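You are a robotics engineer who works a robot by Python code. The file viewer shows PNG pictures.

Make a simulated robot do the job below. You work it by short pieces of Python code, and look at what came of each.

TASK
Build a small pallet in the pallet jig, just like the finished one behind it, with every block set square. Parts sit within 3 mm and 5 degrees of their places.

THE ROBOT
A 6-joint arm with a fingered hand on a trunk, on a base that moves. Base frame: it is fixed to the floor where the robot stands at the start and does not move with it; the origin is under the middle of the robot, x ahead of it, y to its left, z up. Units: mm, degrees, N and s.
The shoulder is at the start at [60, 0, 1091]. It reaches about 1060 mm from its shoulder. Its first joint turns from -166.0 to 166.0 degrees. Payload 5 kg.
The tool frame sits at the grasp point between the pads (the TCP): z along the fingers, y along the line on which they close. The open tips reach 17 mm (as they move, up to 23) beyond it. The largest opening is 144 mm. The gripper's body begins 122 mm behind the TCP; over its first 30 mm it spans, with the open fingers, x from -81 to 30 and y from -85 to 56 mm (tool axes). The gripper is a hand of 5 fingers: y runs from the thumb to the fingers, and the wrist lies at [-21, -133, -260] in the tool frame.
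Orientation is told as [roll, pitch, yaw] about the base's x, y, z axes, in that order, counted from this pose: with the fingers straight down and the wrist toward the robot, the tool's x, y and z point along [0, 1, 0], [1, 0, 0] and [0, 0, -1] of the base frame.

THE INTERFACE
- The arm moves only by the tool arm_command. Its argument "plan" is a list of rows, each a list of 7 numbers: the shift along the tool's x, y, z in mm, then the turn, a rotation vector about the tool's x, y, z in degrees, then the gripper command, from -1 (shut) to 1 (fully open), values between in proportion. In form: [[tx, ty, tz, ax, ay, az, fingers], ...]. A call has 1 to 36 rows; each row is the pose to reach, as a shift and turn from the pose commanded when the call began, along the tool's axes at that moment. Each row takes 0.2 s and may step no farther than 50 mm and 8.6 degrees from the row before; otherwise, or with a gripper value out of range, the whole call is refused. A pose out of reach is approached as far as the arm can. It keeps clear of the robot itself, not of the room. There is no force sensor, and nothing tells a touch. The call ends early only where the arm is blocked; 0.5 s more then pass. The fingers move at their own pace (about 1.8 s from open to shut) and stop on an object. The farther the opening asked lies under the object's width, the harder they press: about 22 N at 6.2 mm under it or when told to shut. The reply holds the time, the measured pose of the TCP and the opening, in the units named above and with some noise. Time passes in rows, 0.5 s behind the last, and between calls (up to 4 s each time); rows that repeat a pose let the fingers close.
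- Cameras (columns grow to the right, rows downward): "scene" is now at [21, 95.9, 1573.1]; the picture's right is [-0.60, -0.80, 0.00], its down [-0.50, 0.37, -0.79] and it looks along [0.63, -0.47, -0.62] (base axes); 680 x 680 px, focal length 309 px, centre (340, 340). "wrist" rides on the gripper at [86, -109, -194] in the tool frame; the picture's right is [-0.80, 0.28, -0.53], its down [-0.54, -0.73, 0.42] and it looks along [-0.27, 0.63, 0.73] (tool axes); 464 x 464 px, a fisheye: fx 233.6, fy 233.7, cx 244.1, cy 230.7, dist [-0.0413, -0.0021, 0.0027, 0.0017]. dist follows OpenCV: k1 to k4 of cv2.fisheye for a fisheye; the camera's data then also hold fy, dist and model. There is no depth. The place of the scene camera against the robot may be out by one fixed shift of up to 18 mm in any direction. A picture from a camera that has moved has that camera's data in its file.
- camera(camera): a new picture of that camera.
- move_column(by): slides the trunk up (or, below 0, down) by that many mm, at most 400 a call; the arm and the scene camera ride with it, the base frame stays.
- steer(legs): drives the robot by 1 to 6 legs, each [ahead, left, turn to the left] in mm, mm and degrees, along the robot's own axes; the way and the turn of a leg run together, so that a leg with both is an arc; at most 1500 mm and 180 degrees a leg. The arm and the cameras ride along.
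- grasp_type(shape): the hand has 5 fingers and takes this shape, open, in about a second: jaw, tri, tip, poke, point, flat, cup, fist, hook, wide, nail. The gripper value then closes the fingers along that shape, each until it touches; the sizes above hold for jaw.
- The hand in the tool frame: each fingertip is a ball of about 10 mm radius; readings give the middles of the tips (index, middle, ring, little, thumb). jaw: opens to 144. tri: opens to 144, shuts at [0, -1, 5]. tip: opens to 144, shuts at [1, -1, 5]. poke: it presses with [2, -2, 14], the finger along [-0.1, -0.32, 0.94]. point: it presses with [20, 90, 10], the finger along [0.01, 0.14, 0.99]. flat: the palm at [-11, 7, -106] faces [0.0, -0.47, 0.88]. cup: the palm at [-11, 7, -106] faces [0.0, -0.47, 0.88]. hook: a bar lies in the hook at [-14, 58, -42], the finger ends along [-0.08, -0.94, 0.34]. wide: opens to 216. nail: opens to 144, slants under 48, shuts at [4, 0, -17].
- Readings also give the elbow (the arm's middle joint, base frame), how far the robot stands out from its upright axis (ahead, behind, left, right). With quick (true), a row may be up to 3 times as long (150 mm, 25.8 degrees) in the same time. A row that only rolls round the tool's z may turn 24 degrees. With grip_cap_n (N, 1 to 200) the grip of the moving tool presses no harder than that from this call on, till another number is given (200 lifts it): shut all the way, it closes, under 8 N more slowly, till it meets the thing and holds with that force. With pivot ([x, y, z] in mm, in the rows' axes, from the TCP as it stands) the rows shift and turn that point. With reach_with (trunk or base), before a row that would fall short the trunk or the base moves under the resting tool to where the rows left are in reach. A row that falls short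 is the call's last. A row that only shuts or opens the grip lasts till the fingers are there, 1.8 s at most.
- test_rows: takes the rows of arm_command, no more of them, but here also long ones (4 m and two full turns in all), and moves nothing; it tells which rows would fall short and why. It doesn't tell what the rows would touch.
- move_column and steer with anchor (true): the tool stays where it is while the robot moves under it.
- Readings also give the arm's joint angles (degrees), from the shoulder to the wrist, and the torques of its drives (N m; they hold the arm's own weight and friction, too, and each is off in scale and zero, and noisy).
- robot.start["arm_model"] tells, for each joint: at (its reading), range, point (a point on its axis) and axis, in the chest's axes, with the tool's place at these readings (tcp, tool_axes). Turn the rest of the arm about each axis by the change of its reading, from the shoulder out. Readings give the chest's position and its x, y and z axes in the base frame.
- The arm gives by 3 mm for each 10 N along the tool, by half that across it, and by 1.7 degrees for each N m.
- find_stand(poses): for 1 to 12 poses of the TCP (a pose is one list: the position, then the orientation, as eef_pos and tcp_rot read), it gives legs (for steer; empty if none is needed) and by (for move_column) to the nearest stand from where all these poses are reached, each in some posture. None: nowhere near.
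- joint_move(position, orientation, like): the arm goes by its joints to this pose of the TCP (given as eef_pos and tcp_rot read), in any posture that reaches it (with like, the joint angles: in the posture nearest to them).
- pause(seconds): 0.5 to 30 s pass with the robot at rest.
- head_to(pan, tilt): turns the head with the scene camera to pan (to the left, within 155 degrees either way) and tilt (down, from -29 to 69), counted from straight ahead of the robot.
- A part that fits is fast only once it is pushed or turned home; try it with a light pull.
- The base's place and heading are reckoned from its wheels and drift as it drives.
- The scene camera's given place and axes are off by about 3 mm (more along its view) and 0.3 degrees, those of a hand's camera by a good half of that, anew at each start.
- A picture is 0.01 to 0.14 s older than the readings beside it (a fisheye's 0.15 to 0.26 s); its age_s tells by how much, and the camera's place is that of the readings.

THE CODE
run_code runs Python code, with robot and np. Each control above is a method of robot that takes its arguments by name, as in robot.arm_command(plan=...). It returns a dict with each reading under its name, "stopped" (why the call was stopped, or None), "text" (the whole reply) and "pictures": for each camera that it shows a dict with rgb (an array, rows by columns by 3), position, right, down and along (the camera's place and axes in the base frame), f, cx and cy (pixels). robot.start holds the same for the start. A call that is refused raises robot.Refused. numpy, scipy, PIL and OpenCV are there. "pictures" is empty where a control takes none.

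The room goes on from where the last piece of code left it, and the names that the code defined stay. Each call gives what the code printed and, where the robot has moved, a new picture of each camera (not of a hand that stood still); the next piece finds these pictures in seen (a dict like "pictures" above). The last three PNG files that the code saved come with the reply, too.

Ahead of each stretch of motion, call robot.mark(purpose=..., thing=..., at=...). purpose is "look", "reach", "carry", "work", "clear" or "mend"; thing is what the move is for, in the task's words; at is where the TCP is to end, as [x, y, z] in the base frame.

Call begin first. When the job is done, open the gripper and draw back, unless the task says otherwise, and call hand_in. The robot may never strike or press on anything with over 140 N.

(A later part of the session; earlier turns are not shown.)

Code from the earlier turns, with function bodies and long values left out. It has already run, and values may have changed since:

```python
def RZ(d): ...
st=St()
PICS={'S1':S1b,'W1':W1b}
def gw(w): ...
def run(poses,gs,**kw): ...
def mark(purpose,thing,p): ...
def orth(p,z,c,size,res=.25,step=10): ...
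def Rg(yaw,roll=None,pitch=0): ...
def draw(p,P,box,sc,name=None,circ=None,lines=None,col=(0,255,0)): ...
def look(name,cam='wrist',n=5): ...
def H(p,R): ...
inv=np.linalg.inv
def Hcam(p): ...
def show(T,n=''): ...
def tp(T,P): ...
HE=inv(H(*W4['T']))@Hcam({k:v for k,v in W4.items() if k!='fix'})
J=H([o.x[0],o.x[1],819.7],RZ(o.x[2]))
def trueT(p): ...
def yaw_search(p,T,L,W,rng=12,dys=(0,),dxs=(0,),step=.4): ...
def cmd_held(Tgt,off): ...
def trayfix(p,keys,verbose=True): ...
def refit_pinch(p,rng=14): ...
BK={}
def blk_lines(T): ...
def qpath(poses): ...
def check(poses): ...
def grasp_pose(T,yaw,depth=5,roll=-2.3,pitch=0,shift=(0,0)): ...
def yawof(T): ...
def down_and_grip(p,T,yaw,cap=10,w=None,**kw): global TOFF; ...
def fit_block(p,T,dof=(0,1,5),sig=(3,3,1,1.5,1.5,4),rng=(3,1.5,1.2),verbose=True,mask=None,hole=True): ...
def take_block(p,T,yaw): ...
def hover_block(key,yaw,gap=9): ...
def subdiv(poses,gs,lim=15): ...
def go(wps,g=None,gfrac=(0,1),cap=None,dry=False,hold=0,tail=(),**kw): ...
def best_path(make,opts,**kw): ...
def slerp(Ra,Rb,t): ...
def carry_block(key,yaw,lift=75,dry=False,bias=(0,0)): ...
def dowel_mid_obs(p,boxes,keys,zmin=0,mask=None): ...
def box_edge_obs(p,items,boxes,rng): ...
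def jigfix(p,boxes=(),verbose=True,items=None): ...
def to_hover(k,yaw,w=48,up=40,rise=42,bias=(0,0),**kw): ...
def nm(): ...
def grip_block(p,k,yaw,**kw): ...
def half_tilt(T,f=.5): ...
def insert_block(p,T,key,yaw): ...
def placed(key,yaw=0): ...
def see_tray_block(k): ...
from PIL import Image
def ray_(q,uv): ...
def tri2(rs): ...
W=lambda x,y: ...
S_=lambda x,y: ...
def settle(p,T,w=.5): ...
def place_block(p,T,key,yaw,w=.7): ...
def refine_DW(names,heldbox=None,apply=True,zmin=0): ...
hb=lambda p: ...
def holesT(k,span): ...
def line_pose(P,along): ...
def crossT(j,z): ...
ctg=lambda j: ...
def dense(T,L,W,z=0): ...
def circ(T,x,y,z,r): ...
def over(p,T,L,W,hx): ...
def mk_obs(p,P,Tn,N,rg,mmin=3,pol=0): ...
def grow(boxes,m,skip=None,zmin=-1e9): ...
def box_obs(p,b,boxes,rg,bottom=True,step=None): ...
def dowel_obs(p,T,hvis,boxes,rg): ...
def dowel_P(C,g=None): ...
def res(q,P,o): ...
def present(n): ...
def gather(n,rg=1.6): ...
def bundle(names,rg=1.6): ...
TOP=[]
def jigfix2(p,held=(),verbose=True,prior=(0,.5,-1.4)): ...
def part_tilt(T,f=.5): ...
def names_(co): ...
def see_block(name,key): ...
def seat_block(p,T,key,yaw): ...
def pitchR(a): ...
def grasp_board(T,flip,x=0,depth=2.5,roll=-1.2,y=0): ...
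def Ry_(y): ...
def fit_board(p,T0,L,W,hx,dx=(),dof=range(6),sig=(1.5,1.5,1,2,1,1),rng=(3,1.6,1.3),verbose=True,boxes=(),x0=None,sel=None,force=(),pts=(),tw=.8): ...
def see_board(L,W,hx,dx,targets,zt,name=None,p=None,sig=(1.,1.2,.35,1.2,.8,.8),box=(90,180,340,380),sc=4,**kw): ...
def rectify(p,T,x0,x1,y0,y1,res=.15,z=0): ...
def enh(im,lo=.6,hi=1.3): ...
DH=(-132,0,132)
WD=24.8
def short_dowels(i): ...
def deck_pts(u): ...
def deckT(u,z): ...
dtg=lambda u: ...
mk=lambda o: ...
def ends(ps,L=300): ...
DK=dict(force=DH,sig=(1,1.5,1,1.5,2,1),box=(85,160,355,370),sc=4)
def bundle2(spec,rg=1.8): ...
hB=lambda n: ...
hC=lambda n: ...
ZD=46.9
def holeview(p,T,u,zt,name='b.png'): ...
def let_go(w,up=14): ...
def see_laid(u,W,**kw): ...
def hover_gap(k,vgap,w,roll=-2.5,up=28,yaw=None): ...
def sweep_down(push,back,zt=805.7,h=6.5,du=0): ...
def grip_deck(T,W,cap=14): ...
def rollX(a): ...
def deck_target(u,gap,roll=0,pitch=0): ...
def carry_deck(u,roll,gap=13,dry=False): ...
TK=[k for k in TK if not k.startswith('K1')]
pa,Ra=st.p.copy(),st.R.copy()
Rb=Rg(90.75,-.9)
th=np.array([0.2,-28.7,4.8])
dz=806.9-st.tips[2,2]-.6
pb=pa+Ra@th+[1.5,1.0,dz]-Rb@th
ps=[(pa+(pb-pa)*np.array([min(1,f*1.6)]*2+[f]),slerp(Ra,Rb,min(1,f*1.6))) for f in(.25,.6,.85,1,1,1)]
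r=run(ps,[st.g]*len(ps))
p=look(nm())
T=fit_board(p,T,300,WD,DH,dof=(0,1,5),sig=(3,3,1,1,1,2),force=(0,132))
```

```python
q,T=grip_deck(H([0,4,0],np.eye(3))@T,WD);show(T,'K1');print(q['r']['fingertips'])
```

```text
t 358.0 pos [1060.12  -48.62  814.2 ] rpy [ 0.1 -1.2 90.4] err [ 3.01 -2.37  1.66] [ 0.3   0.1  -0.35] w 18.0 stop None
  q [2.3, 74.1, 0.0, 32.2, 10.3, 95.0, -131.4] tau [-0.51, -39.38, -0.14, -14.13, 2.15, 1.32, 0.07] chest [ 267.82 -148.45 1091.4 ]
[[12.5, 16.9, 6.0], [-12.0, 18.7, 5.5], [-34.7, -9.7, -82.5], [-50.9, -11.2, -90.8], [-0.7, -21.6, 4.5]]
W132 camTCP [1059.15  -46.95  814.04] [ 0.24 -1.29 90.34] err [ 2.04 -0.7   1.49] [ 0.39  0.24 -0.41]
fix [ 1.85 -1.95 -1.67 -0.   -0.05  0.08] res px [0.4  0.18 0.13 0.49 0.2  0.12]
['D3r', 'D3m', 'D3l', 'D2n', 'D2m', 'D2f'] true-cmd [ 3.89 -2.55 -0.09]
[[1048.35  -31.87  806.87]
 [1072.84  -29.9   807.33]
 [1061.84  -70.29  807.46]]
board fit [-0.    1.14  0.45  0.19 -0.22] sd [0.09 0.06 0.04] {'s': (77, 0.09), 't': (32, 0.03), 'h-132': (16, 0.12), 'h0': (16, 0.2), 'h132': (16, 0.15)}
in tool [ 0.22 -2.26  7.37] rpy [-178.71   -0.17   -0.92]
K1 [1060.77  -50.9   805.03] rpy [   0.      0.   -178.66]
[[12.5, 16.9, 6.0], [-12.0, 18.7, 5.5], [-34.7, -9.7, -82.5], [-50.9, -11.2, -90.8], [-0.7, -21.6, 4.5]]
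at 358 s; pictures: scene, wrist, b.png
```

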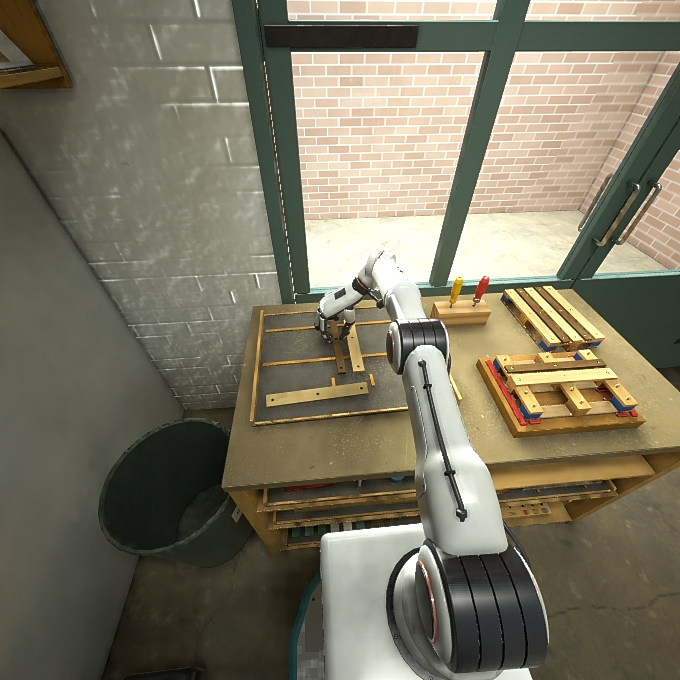

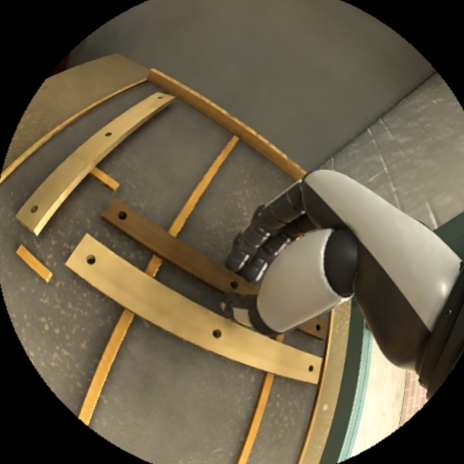

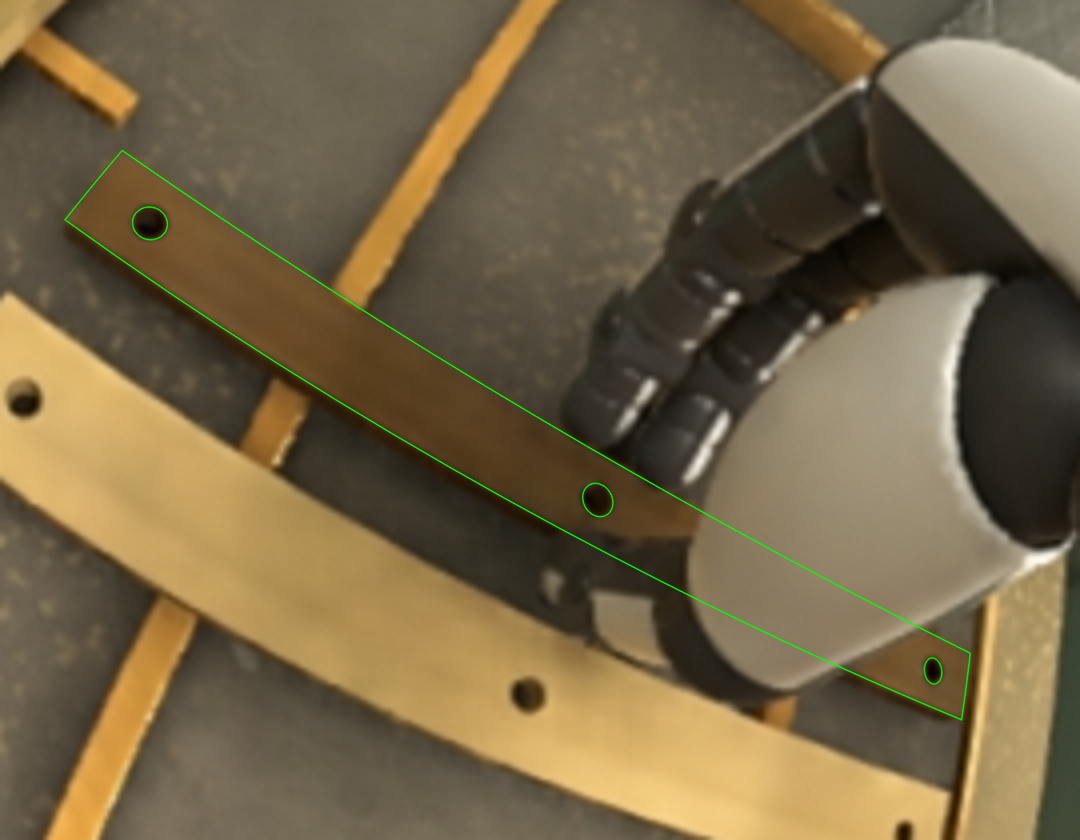

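```python
for k in list(PICS)[-22:]:
    pp=PICS[k]
    if 'r' in pp:
        f=np.array(pp['r']['fingertips']);print(k,np.round(pp['cmd'][0],0),'gap',round((f[0,1]+f[1,1])/2-f[4,1],1),f[[0,1,4]].tolist())
```

```text
W112 [ 793. -676.  886.] gap 52.5 [[12.1, 23.3, 5.0], [-12.1, 23.9, 5.9], [-0.8, -28.9, 4.6]]
W113 [ 793. -676.  877.] gap 52.5 [[12.1, 23.3, 5.0], [-12.1, 23.9, 5.9], [-0.8, -28.9, 4.6]]
W114 [ 793. -676.  863.] gap 52.5 [[12.1, 23.3, 5.0], [-12.1, 23.9, 5.9], [-0.8, -28.9, 4.6]]
W115 [1057. -162.  838.] gap 54.1 [[12.1, 26.8, 6.6], [-12.3, 26.8, 5.9], [0.2, -27.3, 3.5]]
S_c3 [1057. -162.  838.] gap 54.1 [[12.1, 26.8, 6.6], [-12.3, 26.8, 5.9], [0.2, -27.3, 3.5]]
W116 [1056. -171.  807.] gap 55.1 [[12.1, 26.8, 6.6], [-12.3, 26.8, 5.9], [-0.5, -28.3, 4.1]]
W117 [1055. -173.  810.] gap 40.4 [[13.2, 17.4, 6.8], [-12.4, 18.0, 5.7], [-0.3, -22.7, 3.3]]
W118 [ 822. -677.  893.] gap 40.4 [[13.2, 17.4, 6.8], [-12.4, 18.0, 5.7], [-0.3, -22.7, 3.3]]
W119 [ 824. -676.  886.] gap 40.4 [[13.2, 17.4, 6.8], [-12.4, 18.0, 5.7], [-0.3, -22.7, 3.3]]
W120 [ 823. -676.  877.] gap 40.4 [[13.2, 17.4, 6.8], [-12.4, 18.0, 5.7], [-0.3, -22.7, 3.3]]
W121 [ 823. -676.  891.] gap 51.6 [[12.8, 25.3, 6.5], [-13.1, 26.0, 4.4], [0.1, -26.0, 3.8]]
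W122 [1055.    4.  838.] gap 66.7 [[11.8, 33.4, 5.8], [-12.8, 32.0, 5.1], [-0.1, -34.0, 3.8]]
W123 [1055.    9.  809.] gap 66.7 [[11.8, 33.4, 5.8], [-12.8, 32.0, 5.1], [-0.1, -34.0, 3.8]]
W124 [1055.    9.  809.] gap 53.2 [[12.1, 25.3, 4.7], [-12.0, 26.7, 5.0], [-0.3, -27.2, 3.9]]
W125 [ 779. -675.  894.] gap 51.6 [[11.3, 24.5, 6.2], [-12.5, 25.4, 4.8], [0.5, -26.7, 4.5]]
W126 [ 779. -674.  887.] gap 51.6 [[11.3, 24.5, 6.2], [-12.5, 25.4, 4.8], [0.5, -26.7, 4.5]]
W127 [ 779. -674.  887.] gap 51.6 [[11.3, 24.5, 6.2], [-12.5, 25.4, 4.8], [0.5, -26.7, 4.5]]
W128 [ 779. -674.  881.] gap 43.5 [[12.7, 21.2, 4.9], [-11.7, 22.8, 4.9], [0.7, -21.5, 2.9]]
W129 [ 779. -674.  897.] gap 60.0 [[12.5, 28.7, 5.6], [-12.6, 30.2, 5.3], [0.2, -30.6, 4.2]]
W130 [1056.  -47.  837.] gap 56.8 [[12.6, 28.1, 6.8], [-11.3, 28.0, 4.8], [0.2, -28.7, 4.8]]
W131 [1057.  -46.  813.] gap 56.8 [[12.6, 28.1, 6.8], [-11.3, 28.0, 4.8], [0.2, -28.7, 4.8]]
W132 [1057.  -46.  813.] gap 39.4 [[12.5, 16.9, 6.0], [-12.0, 18.7, 5.5], [-0.7, -21.6, 4.5]]
at 358 s; pictures: none, as the robot has not moved
```

```python
ud=-41;rl=8.5
pe,Re=cmd_held(deck_target(ud,13,rl),-np.array([.3,1.2,-2.8]));mark('carry',st.thing,pe-[0,0,13])
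pa,Ra=st.p.copy(),st.R.copy();ps=[(pa+[0,0,z],Ra) for z in(3,9,16,18,18)];r=run(ps,[st.g]*5)
p=look(nm());T=fit_board(p,Hcam(p)@st.held0,300,WD,DH,sig=(1,1.5,1,2,2,1),force=DH);show(HE@inv(Hcam(p))@T,'in tool');print(r['fingertips'])
draw(p,[],(85,160,355,370),4,'b.png',lines=[dense(T,300,WD)]+[circ(T,x,0,0,4.5) for x in DH])
```

```text
t 359.6 pos [1061.99  -50.66  831.2 ] rpy [ 0.2 -1.2 90.4] err [ 4.88 -4.41  0.66] [ 0.3   0.2  -0.35] w 11.8 stop None
  q [2.3, 73.1, 0.0, 31.6, 9.4, 96.7, -131.1] tau [0.11, -41.32, -0.34, -16.22, 2.49, 1.51, 0.12] chest [ 268.01 -148.4  1091.3 ]
W133 camTCP [1061.54  -48.8   830.8 ] [ 0.15 -1.26 90.41] err [ 4.43 -2.54  0.26] [ 0.35  0.15 -0.34]
board fit [-1.13  3.12 -0.48  1.46 -1.65  0.76 -0.03 -0.13] sd [0.26 0.24 0.41 0.98 0.23 0.14] {'s': (54, 0.49), 't': (19, 0.59), 'h-132': (6, 0.29), 'h0': (4, 0.71), 'h132': (7, 0.21)}
in tool [-0.96 -5.37  7.78] rpy [-177.26    1.51   -1.63]
[[11.5, 10.1, 3.9], [-12.7, 15.9, 5.2], [-36.1, -5.6, -93.3], [-53.8, -7.8, -100.1], [0.1, -12.4, 1.9]]
at 360 s; pictures: scene, wrist, b.png
```

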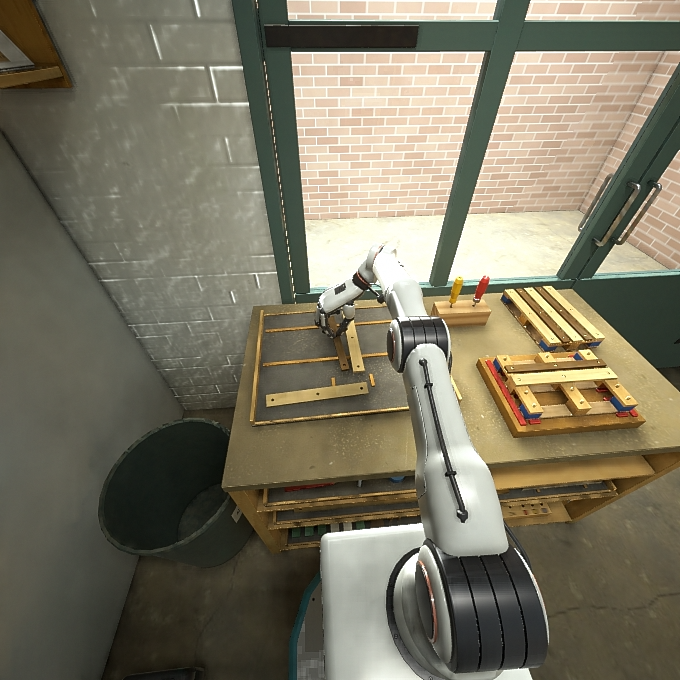

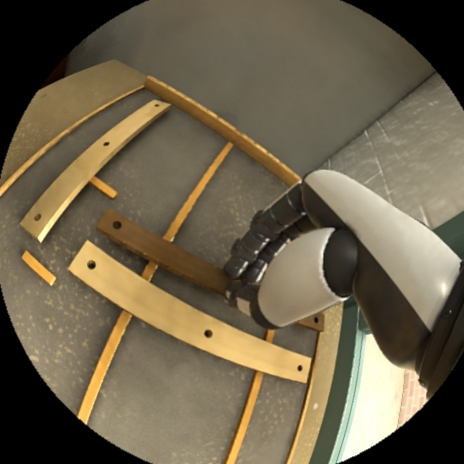

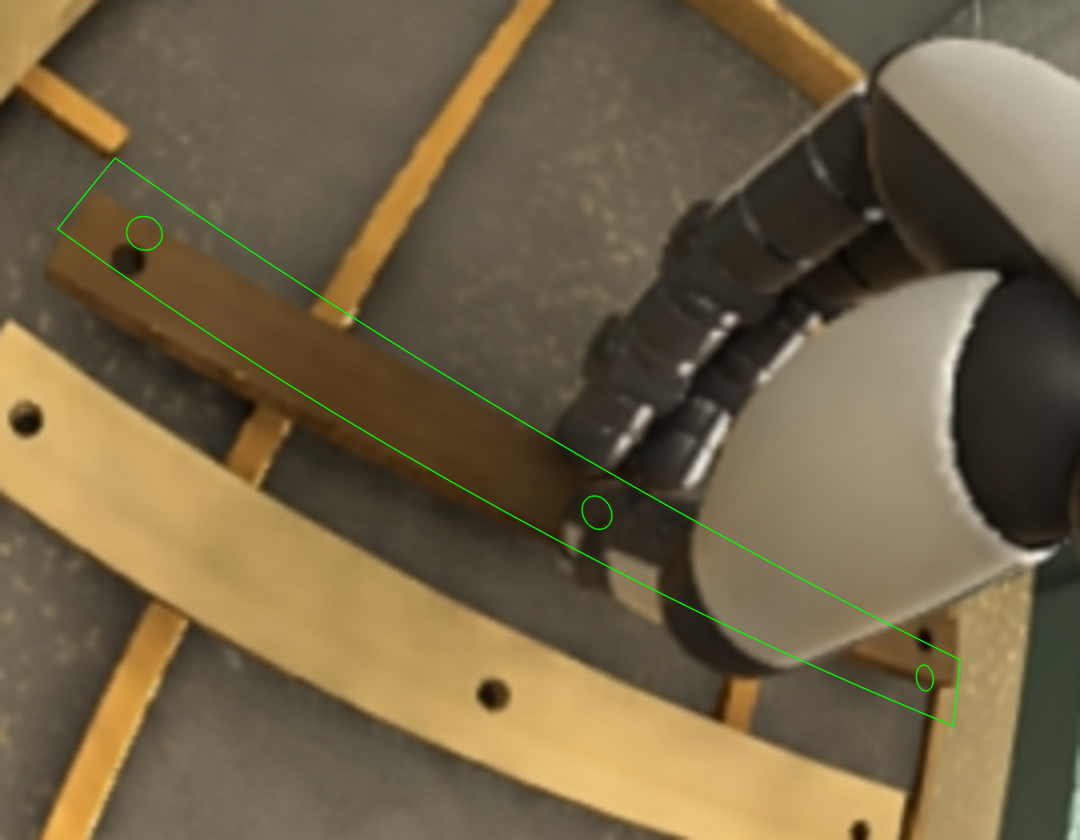

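```python
trayfix(p,TK);st.tips=tp(trueT(p),np.array(r['fingertips'])[[0,1,4]]);print(st.tips)
T=BK['K1']@H([0,6,0],RZ(180));T=yaw_search(p,T,300,WD,rng=10,dys=np.arange(-12,12.1,1));T=fit_board(p,T,300,WD,DH,dof=(0,1,5),sig=(3,3,1,1,1,2),force=(-132,132));show(T,'K1')
draw(p,[],(85,160,355,370),4,'b.png',lines=[dense(T,300,WD)]+[circ(T,x,0,0,4.5) for x in DH])
Image.fromarray(orth(p,805,(1060,-60),(360,340),.4)).save('a.png')
```

```text
fix [ 0.6  -0.97 -0.12  0.01 -0.    0.04] res px [0.22 0.19 0.1  0.31 0.23 0.13]
['D3r', 'D3m', 'D3l', 'D2n', 'D2m', 'D2f'] true-cmd [ 4.95 -3.42  0.17]
[[1050.46  -39.58  827.07]
 [1074.61  -33.56  825.84]
 [1062.05  -62.03  828.54]]
search [ 2.63  5.6   0.   -5.  ]
board fit [ 1.97  1.17 -0.62  0.49  0.09] sd [0.12 0.11 0.07] {'s': (71, 0.17), 't': (30, 0.25), 'h-132': (4, 0.23), 'h132': (16, 0.16)}
K1 [1058.51  -44.89  805.03] rpy [   0.      0.   -174.27]
at 360 s; pictures: b.png, a.png
```

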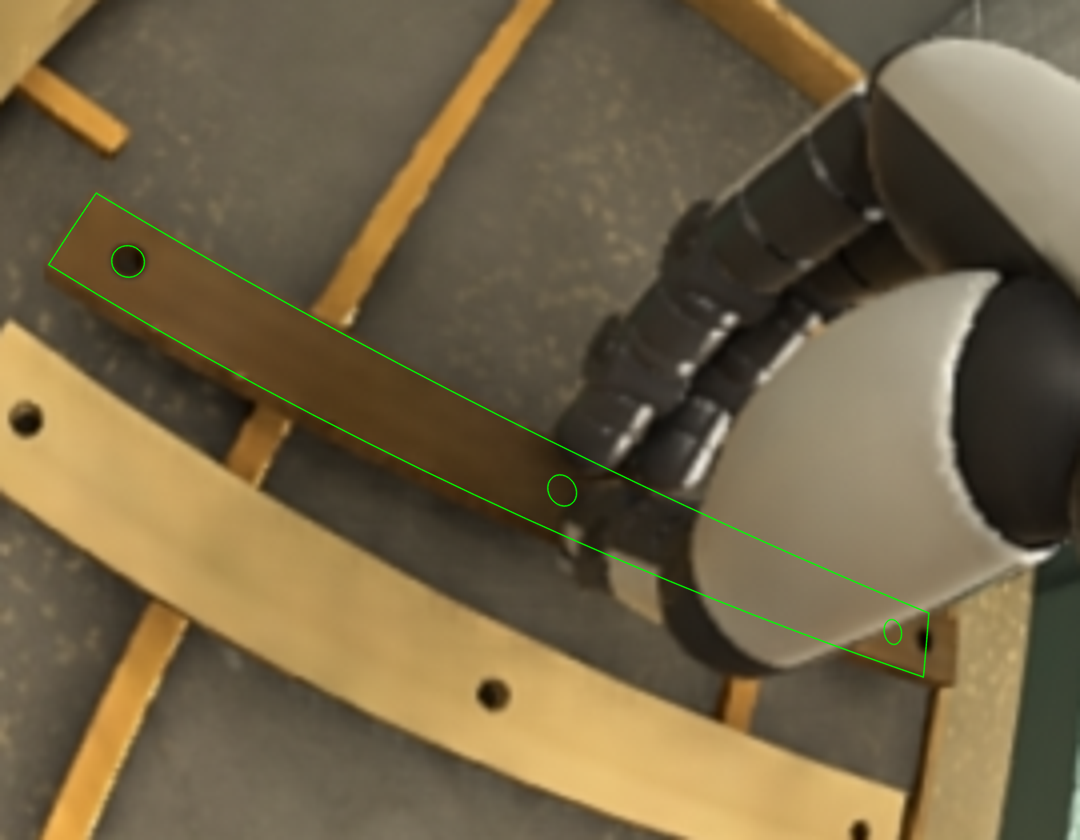

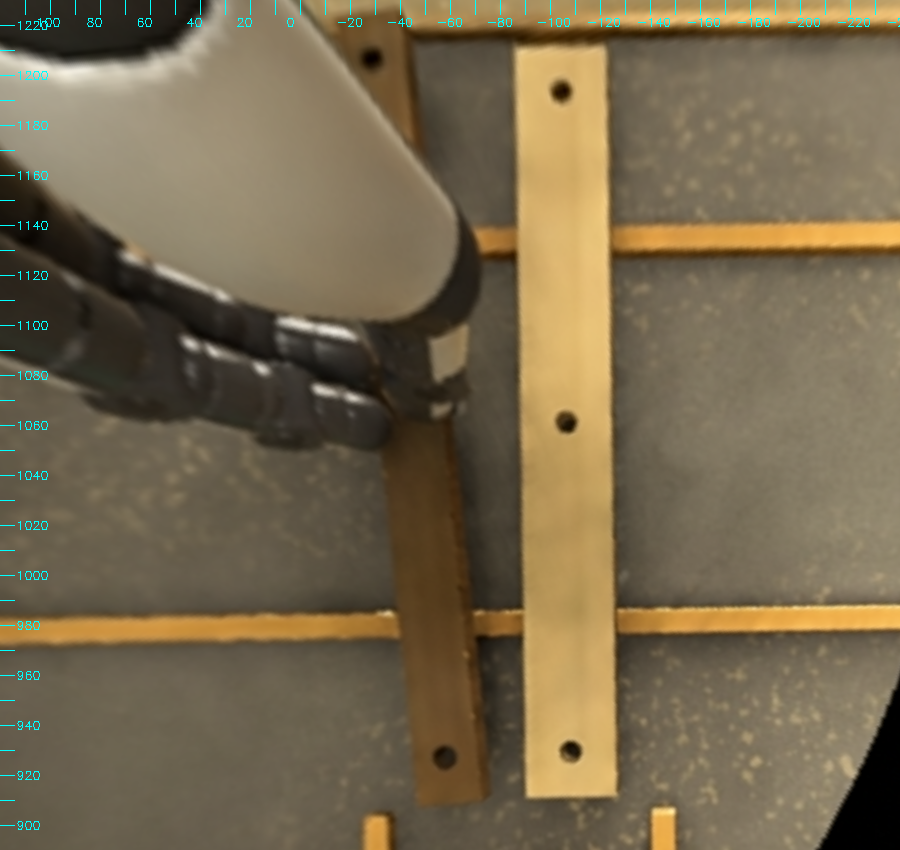

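```python
p=look(nm());trayfix(p,TK)
draw(p,[],(85,160,355,370),4,'b.png')
Image.fromarray(orth(p,805,(1060,-60),(360,340),.4)).save('a.png')
c=robot.camera(camera='wrist');print(c['text'][:1500])
```

```text
W134 camTCP [1061.54  -48.8   830.8 ] [ 0.15 -1.26 90.41] err [ 4.43 -2.54  0.26] [ 0.35  0.15 -0.34]
fix [ 0.6  -0.97 -0.11  0.01 -0.    0.04] res px [0.22 0.19 0.1  0.31 0.23 0.13]
['D3r', 'D3m', 'D3l', 'D2n', 'D2m', 'D2f'] true-cmd [ 4.95 -3.42  0.18]
taken
at 360 s; pictures: b.png, a.png
```

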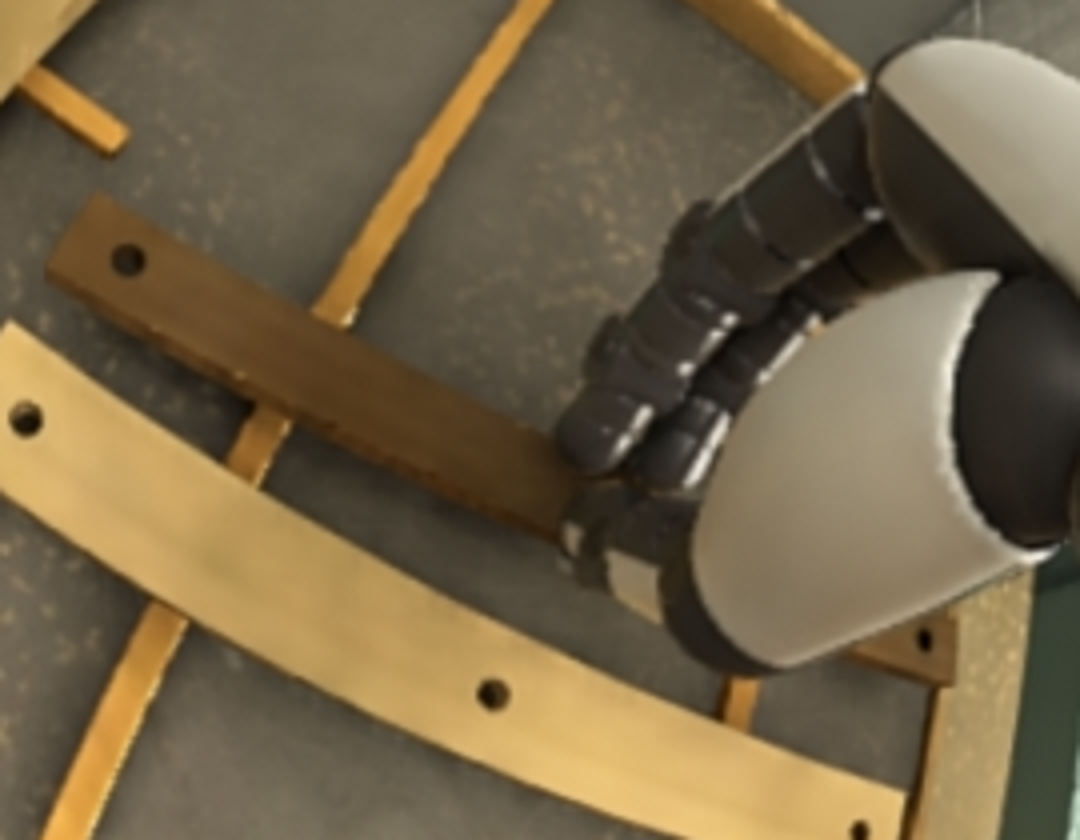

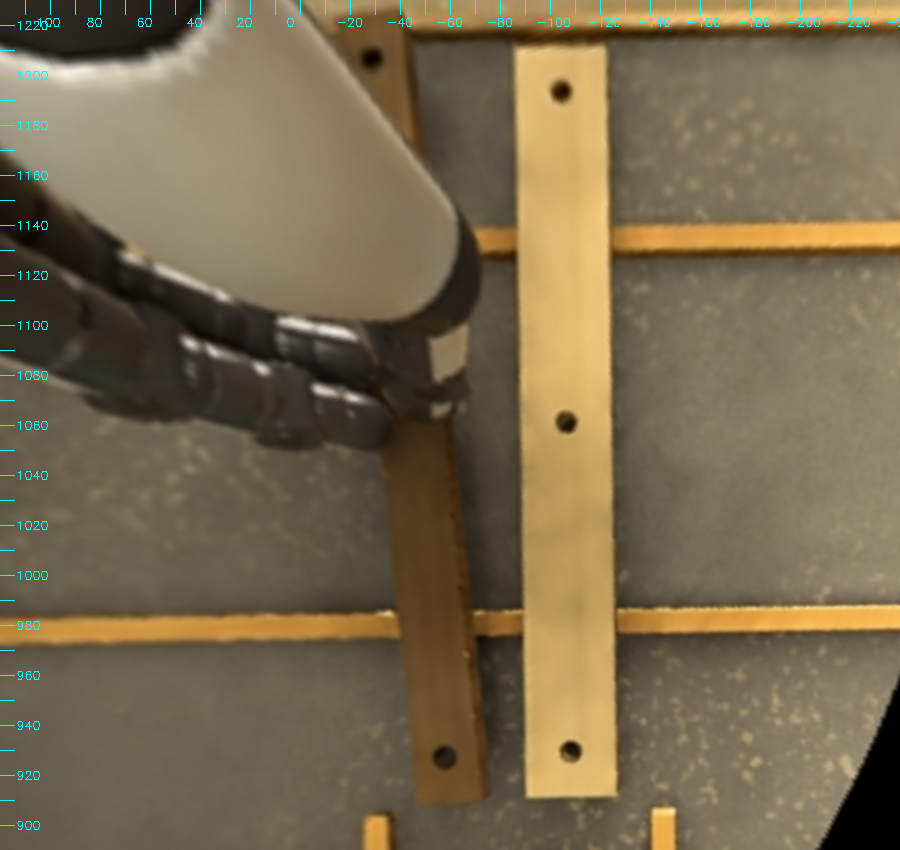

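```python
T0=T@H([0,0,8],pitchR(0))
best=None
for pit in (-3,3):
  for ro in (0,10):
    T0=T@H([0,0,8],pitchR(pit)@rollX(ro))
    uvs=[(85+128/4-.375,160+260/4-.375),(85+925/4-.375,160+639/4-.375)]
    T1=fit_board(p,T0,300,WD,DH,sig=(6,6,10,10,5,3),force=(-132,132),rng=(4,3,1.6,1.3),pts=[([132,0,0],np.array(uvs[0]),.3),([-132,0,0],np.array(uvs[1]),.3)]);show(T1,'K1')
    print(tp(T1,[[150,0,0],[0,0,0],[-150,0,0]]).round(1).tolist())
draw(p,[],(85,160,355,370),4,'b.png',lines=[dense(T1,300,WD),dense(T1@H([0,0,-8],np.eye(3)),300,WD)]+[circ(T1,x,0,0,4.5) for x in DH])
print(tp(inv(T1),st.tips))
s=look('S_k1','scene');draw(s,[],(290,285,390,385),9,'a.png')
```

```text
board fit [-1.99  5.49  4.5   1.99  3.38 -0.01  0.14 -0.15] sd [0.19 0.19 0.39 0.81 0.23 0.12] {'s': (72, 0.16), 't': (28, 0.15), 'h-132': (16, 0.12), 'h0': (2, 0.34), 'h132': (16, 0.06)}
K1 [1061.27  -50.13  817.42] rpy [   1.99    0.38 -174.23]
[[912.0, -65.2, 816.4], [1061.3, -50.1, 817.4], [1210.5, -35.0, 818.4]]
board fit [-1.99  6.17  3.47 -8.04  3.38 -0.31  0.15 -0.15] sd [0.19 0.25 0.35 0.81 0.22 0.14] {'s': (73, 0.16), 't': (28, 0.15), 'h-132': (16, 0.13), 'h0': (2, 0.31), 'h132': (16, 0.06)}
K1 [1061.26  -50.12  817.41] rpy [   1.96    0.39 -174.23]
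[[912.0, -65.2, 816.4], [1061.3, -50.1, 817.4], [1210.5, -35.0, 818.4]]
board fit [-2.43  5.46  4.24  1.86 -2.59  0.08  0.15 -0.15] sd [0.22 0.19 0.37 0.81 0.23 0.13] {'s': (73, 0.16), 't': (28, 0.15), 'h-132': (16, 0.13), 'h0': (2, 0.29), 'h132': (16, 0.05)}
K1 [1061.24  -50.11  817.39] rpy [   1.87    0.41 -174.24]
[[912.0, -65.2, 816.3], [1061.2, -50.1, 817.4], [1210.5, -35.0, 818.5]]
board fit [-2.44  6.14  3.24 -8.01 -2.59  0.31  0.15 -0.15] sd [0.22 0.25 0.34 0.81 0.22 0.15] {'s': (72, 0.16), 't': (28, 0.15), 'h-132': (16, 0.12), 'h0': (2, 0.3), 'h132': (16, 0.05)}
K1 [1061.26  -50.13  817.41] rpy [   1.99    0.4  -174.24]
[[912.0, -65.2, 816.4], [1061.3, -50.1, 817.4], [1210.5, -35.1, 818.5]]
[[  9.61 -11.23  10.12]
 [-15.01 -14.84   8.84]
 [  0.33  12.3   10.71]]
at 360 s; pictures: b.png, a.png
```

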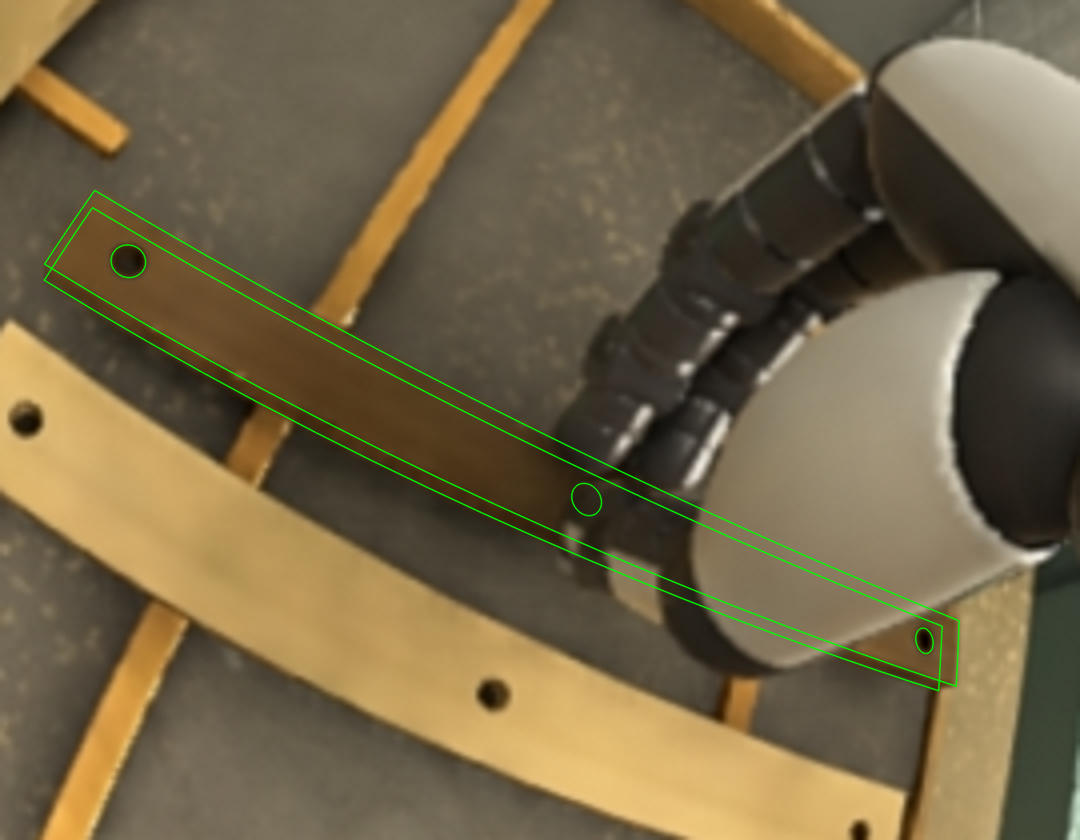

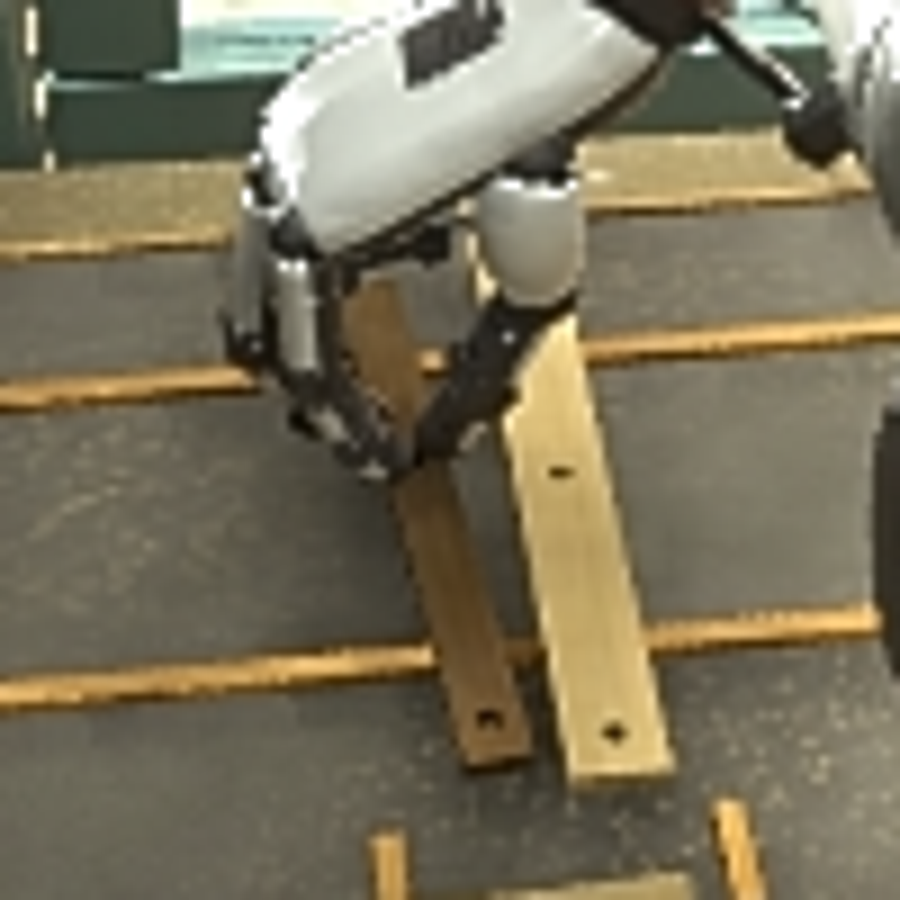

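```python
pa,Ra=st.p.copy(),st.R.copy();Rb=Rg(95.0,-.9)
p1=pa+[0,0,-12.6]
off=np.array([3.9,-2.6,-.6])
pb=np.array([1061.2,-48.3,0])-off;pb[2]=804.5+4.8+.4-off[2]-.3
print(pa,pb)
mark('mend',st.thing,pb)
ps=[(pa+[0,0,-4],Ra),(pa+[0,0,-9.5],Ra),(p1,Ra),(p1,Ra),(p1,Ra)];gs=[-1,-1,-1,-1,gw(35)]
for f in(.3,.7,1,1,1):ps.append((p1+(pb-p1)*np.array([min(1,f*1.6)]*2+[f]),slerp(Ra,Rb,min(1,f*1.6))));gs.append(gw(35))
assert check(ps);r=run(ps,gs)
p=look(nm());trayfix(p,TK);st.tips=tp(trueT(p),np.array(r['fingertips'])[[0,1,4]]);print(st.tips)
T=H([1061.2,-50.1,805.03],RZ(185.8));T=yaw_search(p,T,300,WD,rng=4,dys=np.arange(-5,5.1,1));T=fit_board(p,T,300,WD,DH,dof=(0,1,5),sig=(3,3,1,1,1,2),force=DH);show(T,'K1')
draw(p,[],(85,160,355,370),4,'b.png',lines=[dense(T,300,WD)]+[circ(T,x,0,0,4.5) for x in DH])
```

```text
[1057.11  -46.26  830.54] [1057.3  -45.7  810. ]
rows 10 ik 0.0 maxstep [0. 3. 6. 2. 4. 2.] min|J5| 94.0 end [   2.   79.   24.    6.  102. -135.]
t 362.9 pos [1059.12  -48.09  811.2 ] rpy [-0.1 -1.2 94.9] err [ 1.82 -2.39  1.2 ] [ 0.31 -0.07 -0.1 ] w 34.8 stop None
  q [2.0, 79.6, 0.0, 22.0, 5.8, 103.0, -135.4] tau [-0.11, -40.68, -0.14, -15.62, 2.37, 1.45, 0.07] chest [ 267.89 -148.33 1091.4 ]
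W135 camTCP [1060.32  -47.96  812.34] [-0.08 -1.1  94.94] err [ 3.02 -2.26  2.34] [ 0.21 -0.06 -0.06]
fix [ 1.4  -0.81 -1.91  0.05  0.05 -0.01] res px [0.47 0.18 0.35 0.15 0.09 0.24]
['D3r', 'D3m', 'D3l', 'D2n', 'D2m', 'D2f'] true-cmd [ 4.28 -2.9   0.48]
[[1047.07  -22.34  805.22]
 [1070.54  -20.91  805.13]
 [1064.61  -76.66  806.1 ]]
search [ 3.89 -2.    0.   -1.  ]
board fit [ 0.06  0.45 -0.37  0.16 -0.25] sd [0.09 0.06 0.04] {'s': (76, 0.1), 't': (35, 0.04), 'h-132': (16, 0.05), 'h0': (16, 0.1), 'h132': (16, 0.13)}
K1 [1061.07  -49.56  805.03] rpy [   0.      0.   -176.57]
at 363 s; pictures: scene, wrist, b.png
```

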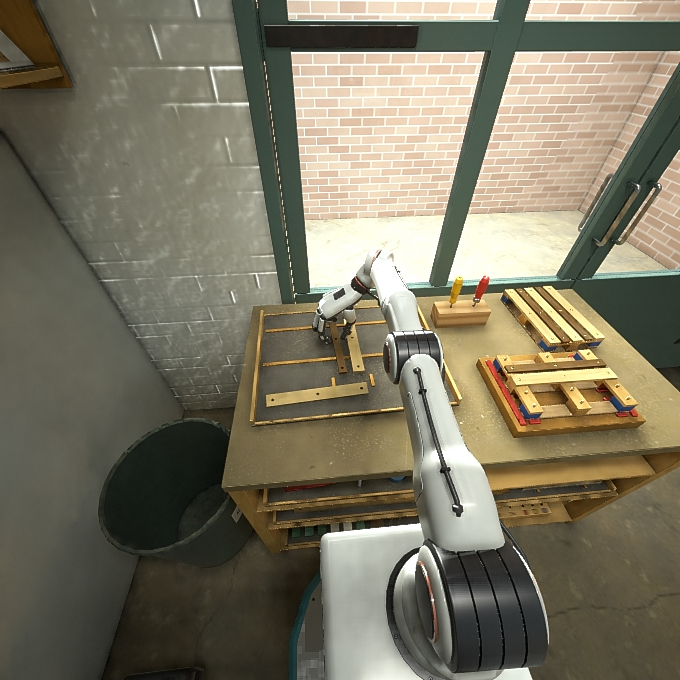

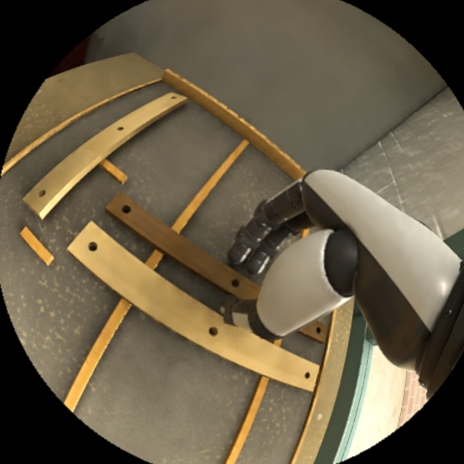

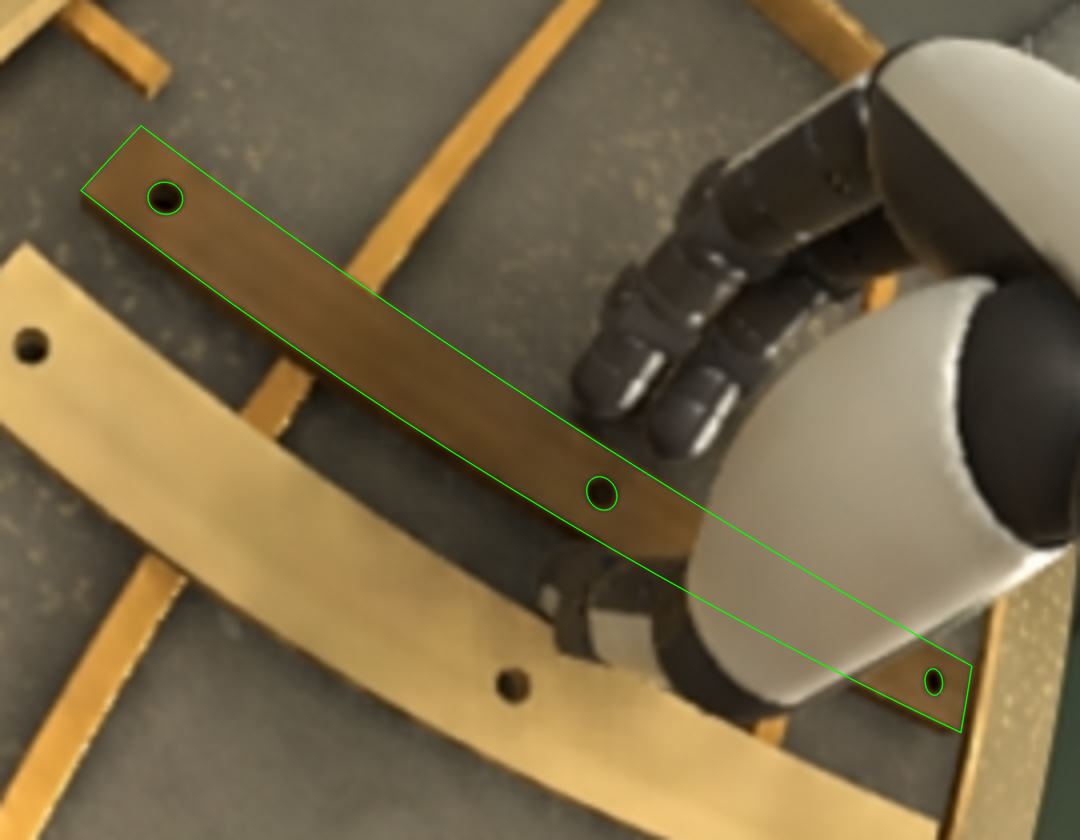

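```python
pa,Ra=st.p.copy(),st.R.copy()
run([(pa+[0,0,-1.7],Ra)],[st.g])
q,T=grip_deck(T,WD);show(T,'K1')
```

```text
t 363.3 pos [1059.55  -47.44  808.7 ] rpy [ 0.  -1.2 94.9] err [ 2.25 -1.74  0.4 ] [ 0.3   0.03 -0.1 ] w 34.8 stop None
  q [2.0, 79.5, 0.0, 22.7, 6.0, 102.5, -135.5] tau [0.55, -42.19, -0.15, -15.62, 2.37, 1.4, 0.13] chest [ 268.01 -148.4  1091.3 ]
t 364.4 pos [1059.61  -47.63  808.7 ] rpy [ 0.  -1.2 94.9] err [ 2.31 -1.93  0.4 ] [ 0.3   0.03 -0.1 ] w 22.5 stop None
  q [2.1, 79.5, 0.0, 22.7, 6.0, 102.5, -135.5] tau [0.23, -41.79, 0.4, -16.08, 2.56, 1.56, 0.08] chest [ 268.11 -148.37 1091.3 ]
[[12.5, 19.4, 5.1], [-12.1, 18.8, 4.5], [-36.6, -10.4, -80.3], [-50.7, -11.2, -90.2], [0.0, -23.0, 3.5]]
W136 camTCP [1058.98  -48.04  809.33] [ 0.01 -1.22 94.88] err [ 1.68 -2.34  1.03] [ 0.32  0.04 -0.12]
fix [ 0.92 -0.38 -0.41  0.02 -0.05  0.03] res px [0.29 0.17 0.09 0.21 0.08]
['D3r', 'D3m', 'D3l', 'D2n', 'D2f'] true-cmd [ 2.72 -2.61  0.74]
[[1045.9   -29.94  804.35]
 [1070.46  -28.45  804.96]
 [1061.99  -71.14  805.05]]
board fit [ 0.08 -0.2   0.21  0.17 -0.22] sd [0.09 0.06 0.04] {'s': (76, 0.12), 't': (35, 0.03), 'h-132': (16, 0.07), 'h0': (16, 0.2), 'h132': (16, 0.17)}
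in tool [-0.86 -1.22  3.99] rpy [-178.77    0.02    1.27]
K1 [1060.98  -49.36  805.03] rpy [   0.      0.   -176.36]
at 364 s; pictures: scene, wrist, b.png
```

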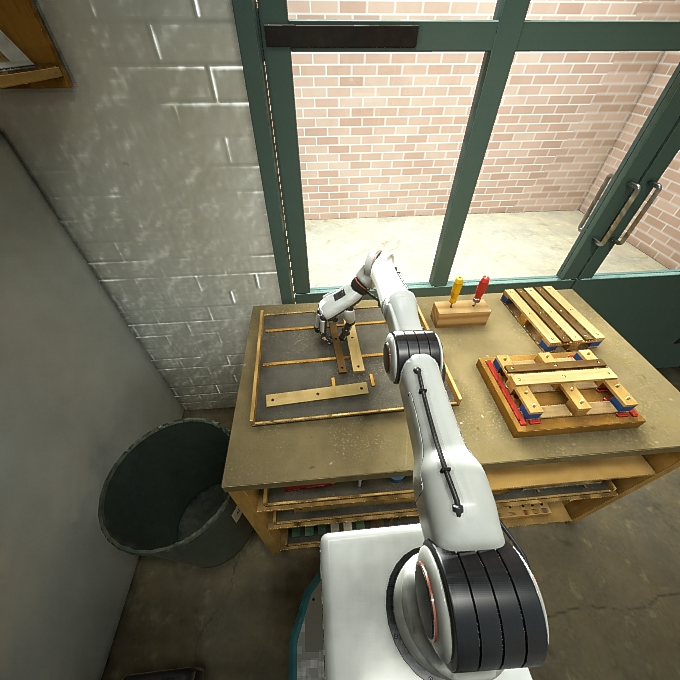

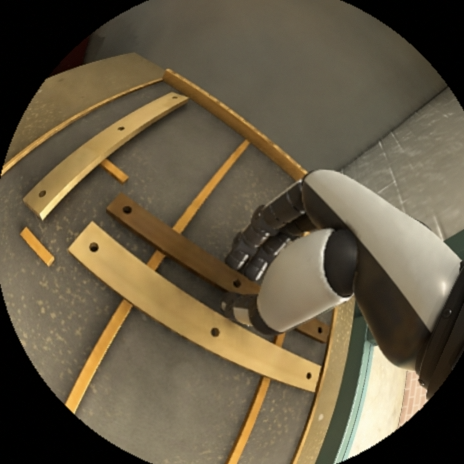

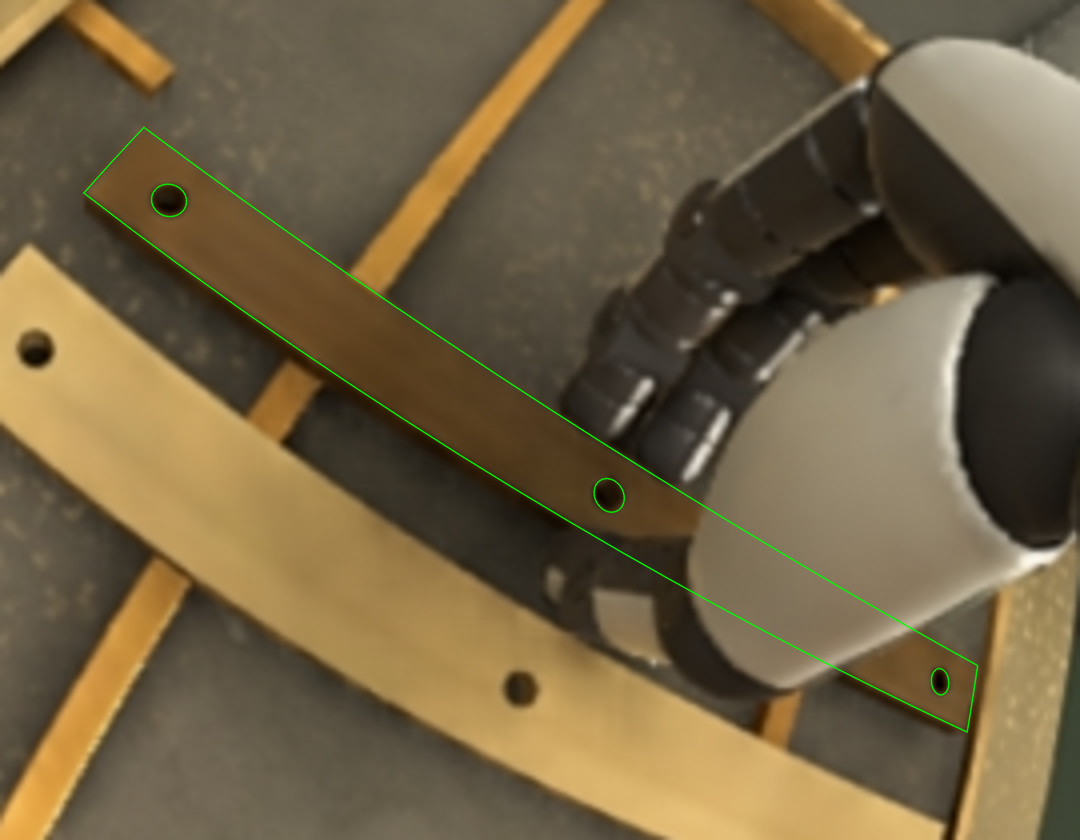

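```python
ud=-41;rl=9.5
r=carry_deck(ud,rl,gap=12)
p,T=see_board(300,WD,DH,(),dtg(ud),ZD,**DK);show(HE@st.held,'in tool')
print(tp(inv(J)@trueT(p),np.array(p['r']['fingertips'])).round(1)[[0,1,4]])
```

```text
[ 739.56 -673.34  892.44] [ -0.26 -10.73   0.54]
rows 24 ik 0.0 maxstep [ 4.  9. 13.  3.  5.  3.] min|J5| 58.0 end [  66.   38.   91.   47.   58. -125.]
nearest to screwdrivers 117.0 max u 1207.0
rows 24 ik 0.0 maxstep [ 4.  9. 13.  3.  5.  3.] min|J5| 58.0 end [  66.   38.   91.   47.   58. -125.]
t 370.1 pos [ 739.23 -676.31  894.6 ] rpy [  0.  -10.8   0.5] err [-0.33 -2.97  2.16] [ 0.26 -0.07  0.01] w 0.0 stop None
  q [66.2, 37.9, 0.0, 89.9, 46.7, 58.9, -124.7] tau [-0.03, -33.3, -0.36, -14.31, 2.16, 1.35, 0.14] chest [ 267.43 -149.93 1090.9 ]
W137 camTCP [ 740.91 -674.84  894.52] [  0.15 -10.81   0.46] err [ 1.35 -1.5   2.07] [ 0.4  -0.08 -0.  ]
board fit [-0.53  1.94 -0.1   1.83 -3.06  0.58  0.24  0.37] sd [0.27 0.34 0.64 0.82 0.63 0.35] {'s': (50, 0.53), 't': (28, 0.52), 'h0': (7, 0.2), 'h132': (13, 0.36)}
jigfix [-1.15  0.71 -3.   -0.04  0.05 -0.12] {'b': (158, 0.45), 'd': (34, 0.56), 'g': (21, 0.25)} sd [0.25 0.33 0.28] true-cmd [-0.13 -1.22 -0.99]
board [-43.76  -2.35  67.19] rpy [-7.72 -3.3  91.05]
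bottom holes - dowel tips [[-0.1, -2.0, 4.8], [-2.7, -2.6, 12.4], [-4.3, -2.7, 20.0]] [[13.1, 5.3, 5.2], [-12.3, 4.7, 4.2], [-35.8, -6.2, -92.7], [-53.3, -7.7, -100.0], [0.5, -7.2, 2.5]]
in tool [-1.34 -3.17  4.04] rpy [-176.95    3.1     0.81]
[[-35.5  12.3  67.7]
 [-35.8 -13.1  68.5]
 [-48.1  -0.6  68. ]]
at 370 s; pictures: scene, wrist, a.png
```

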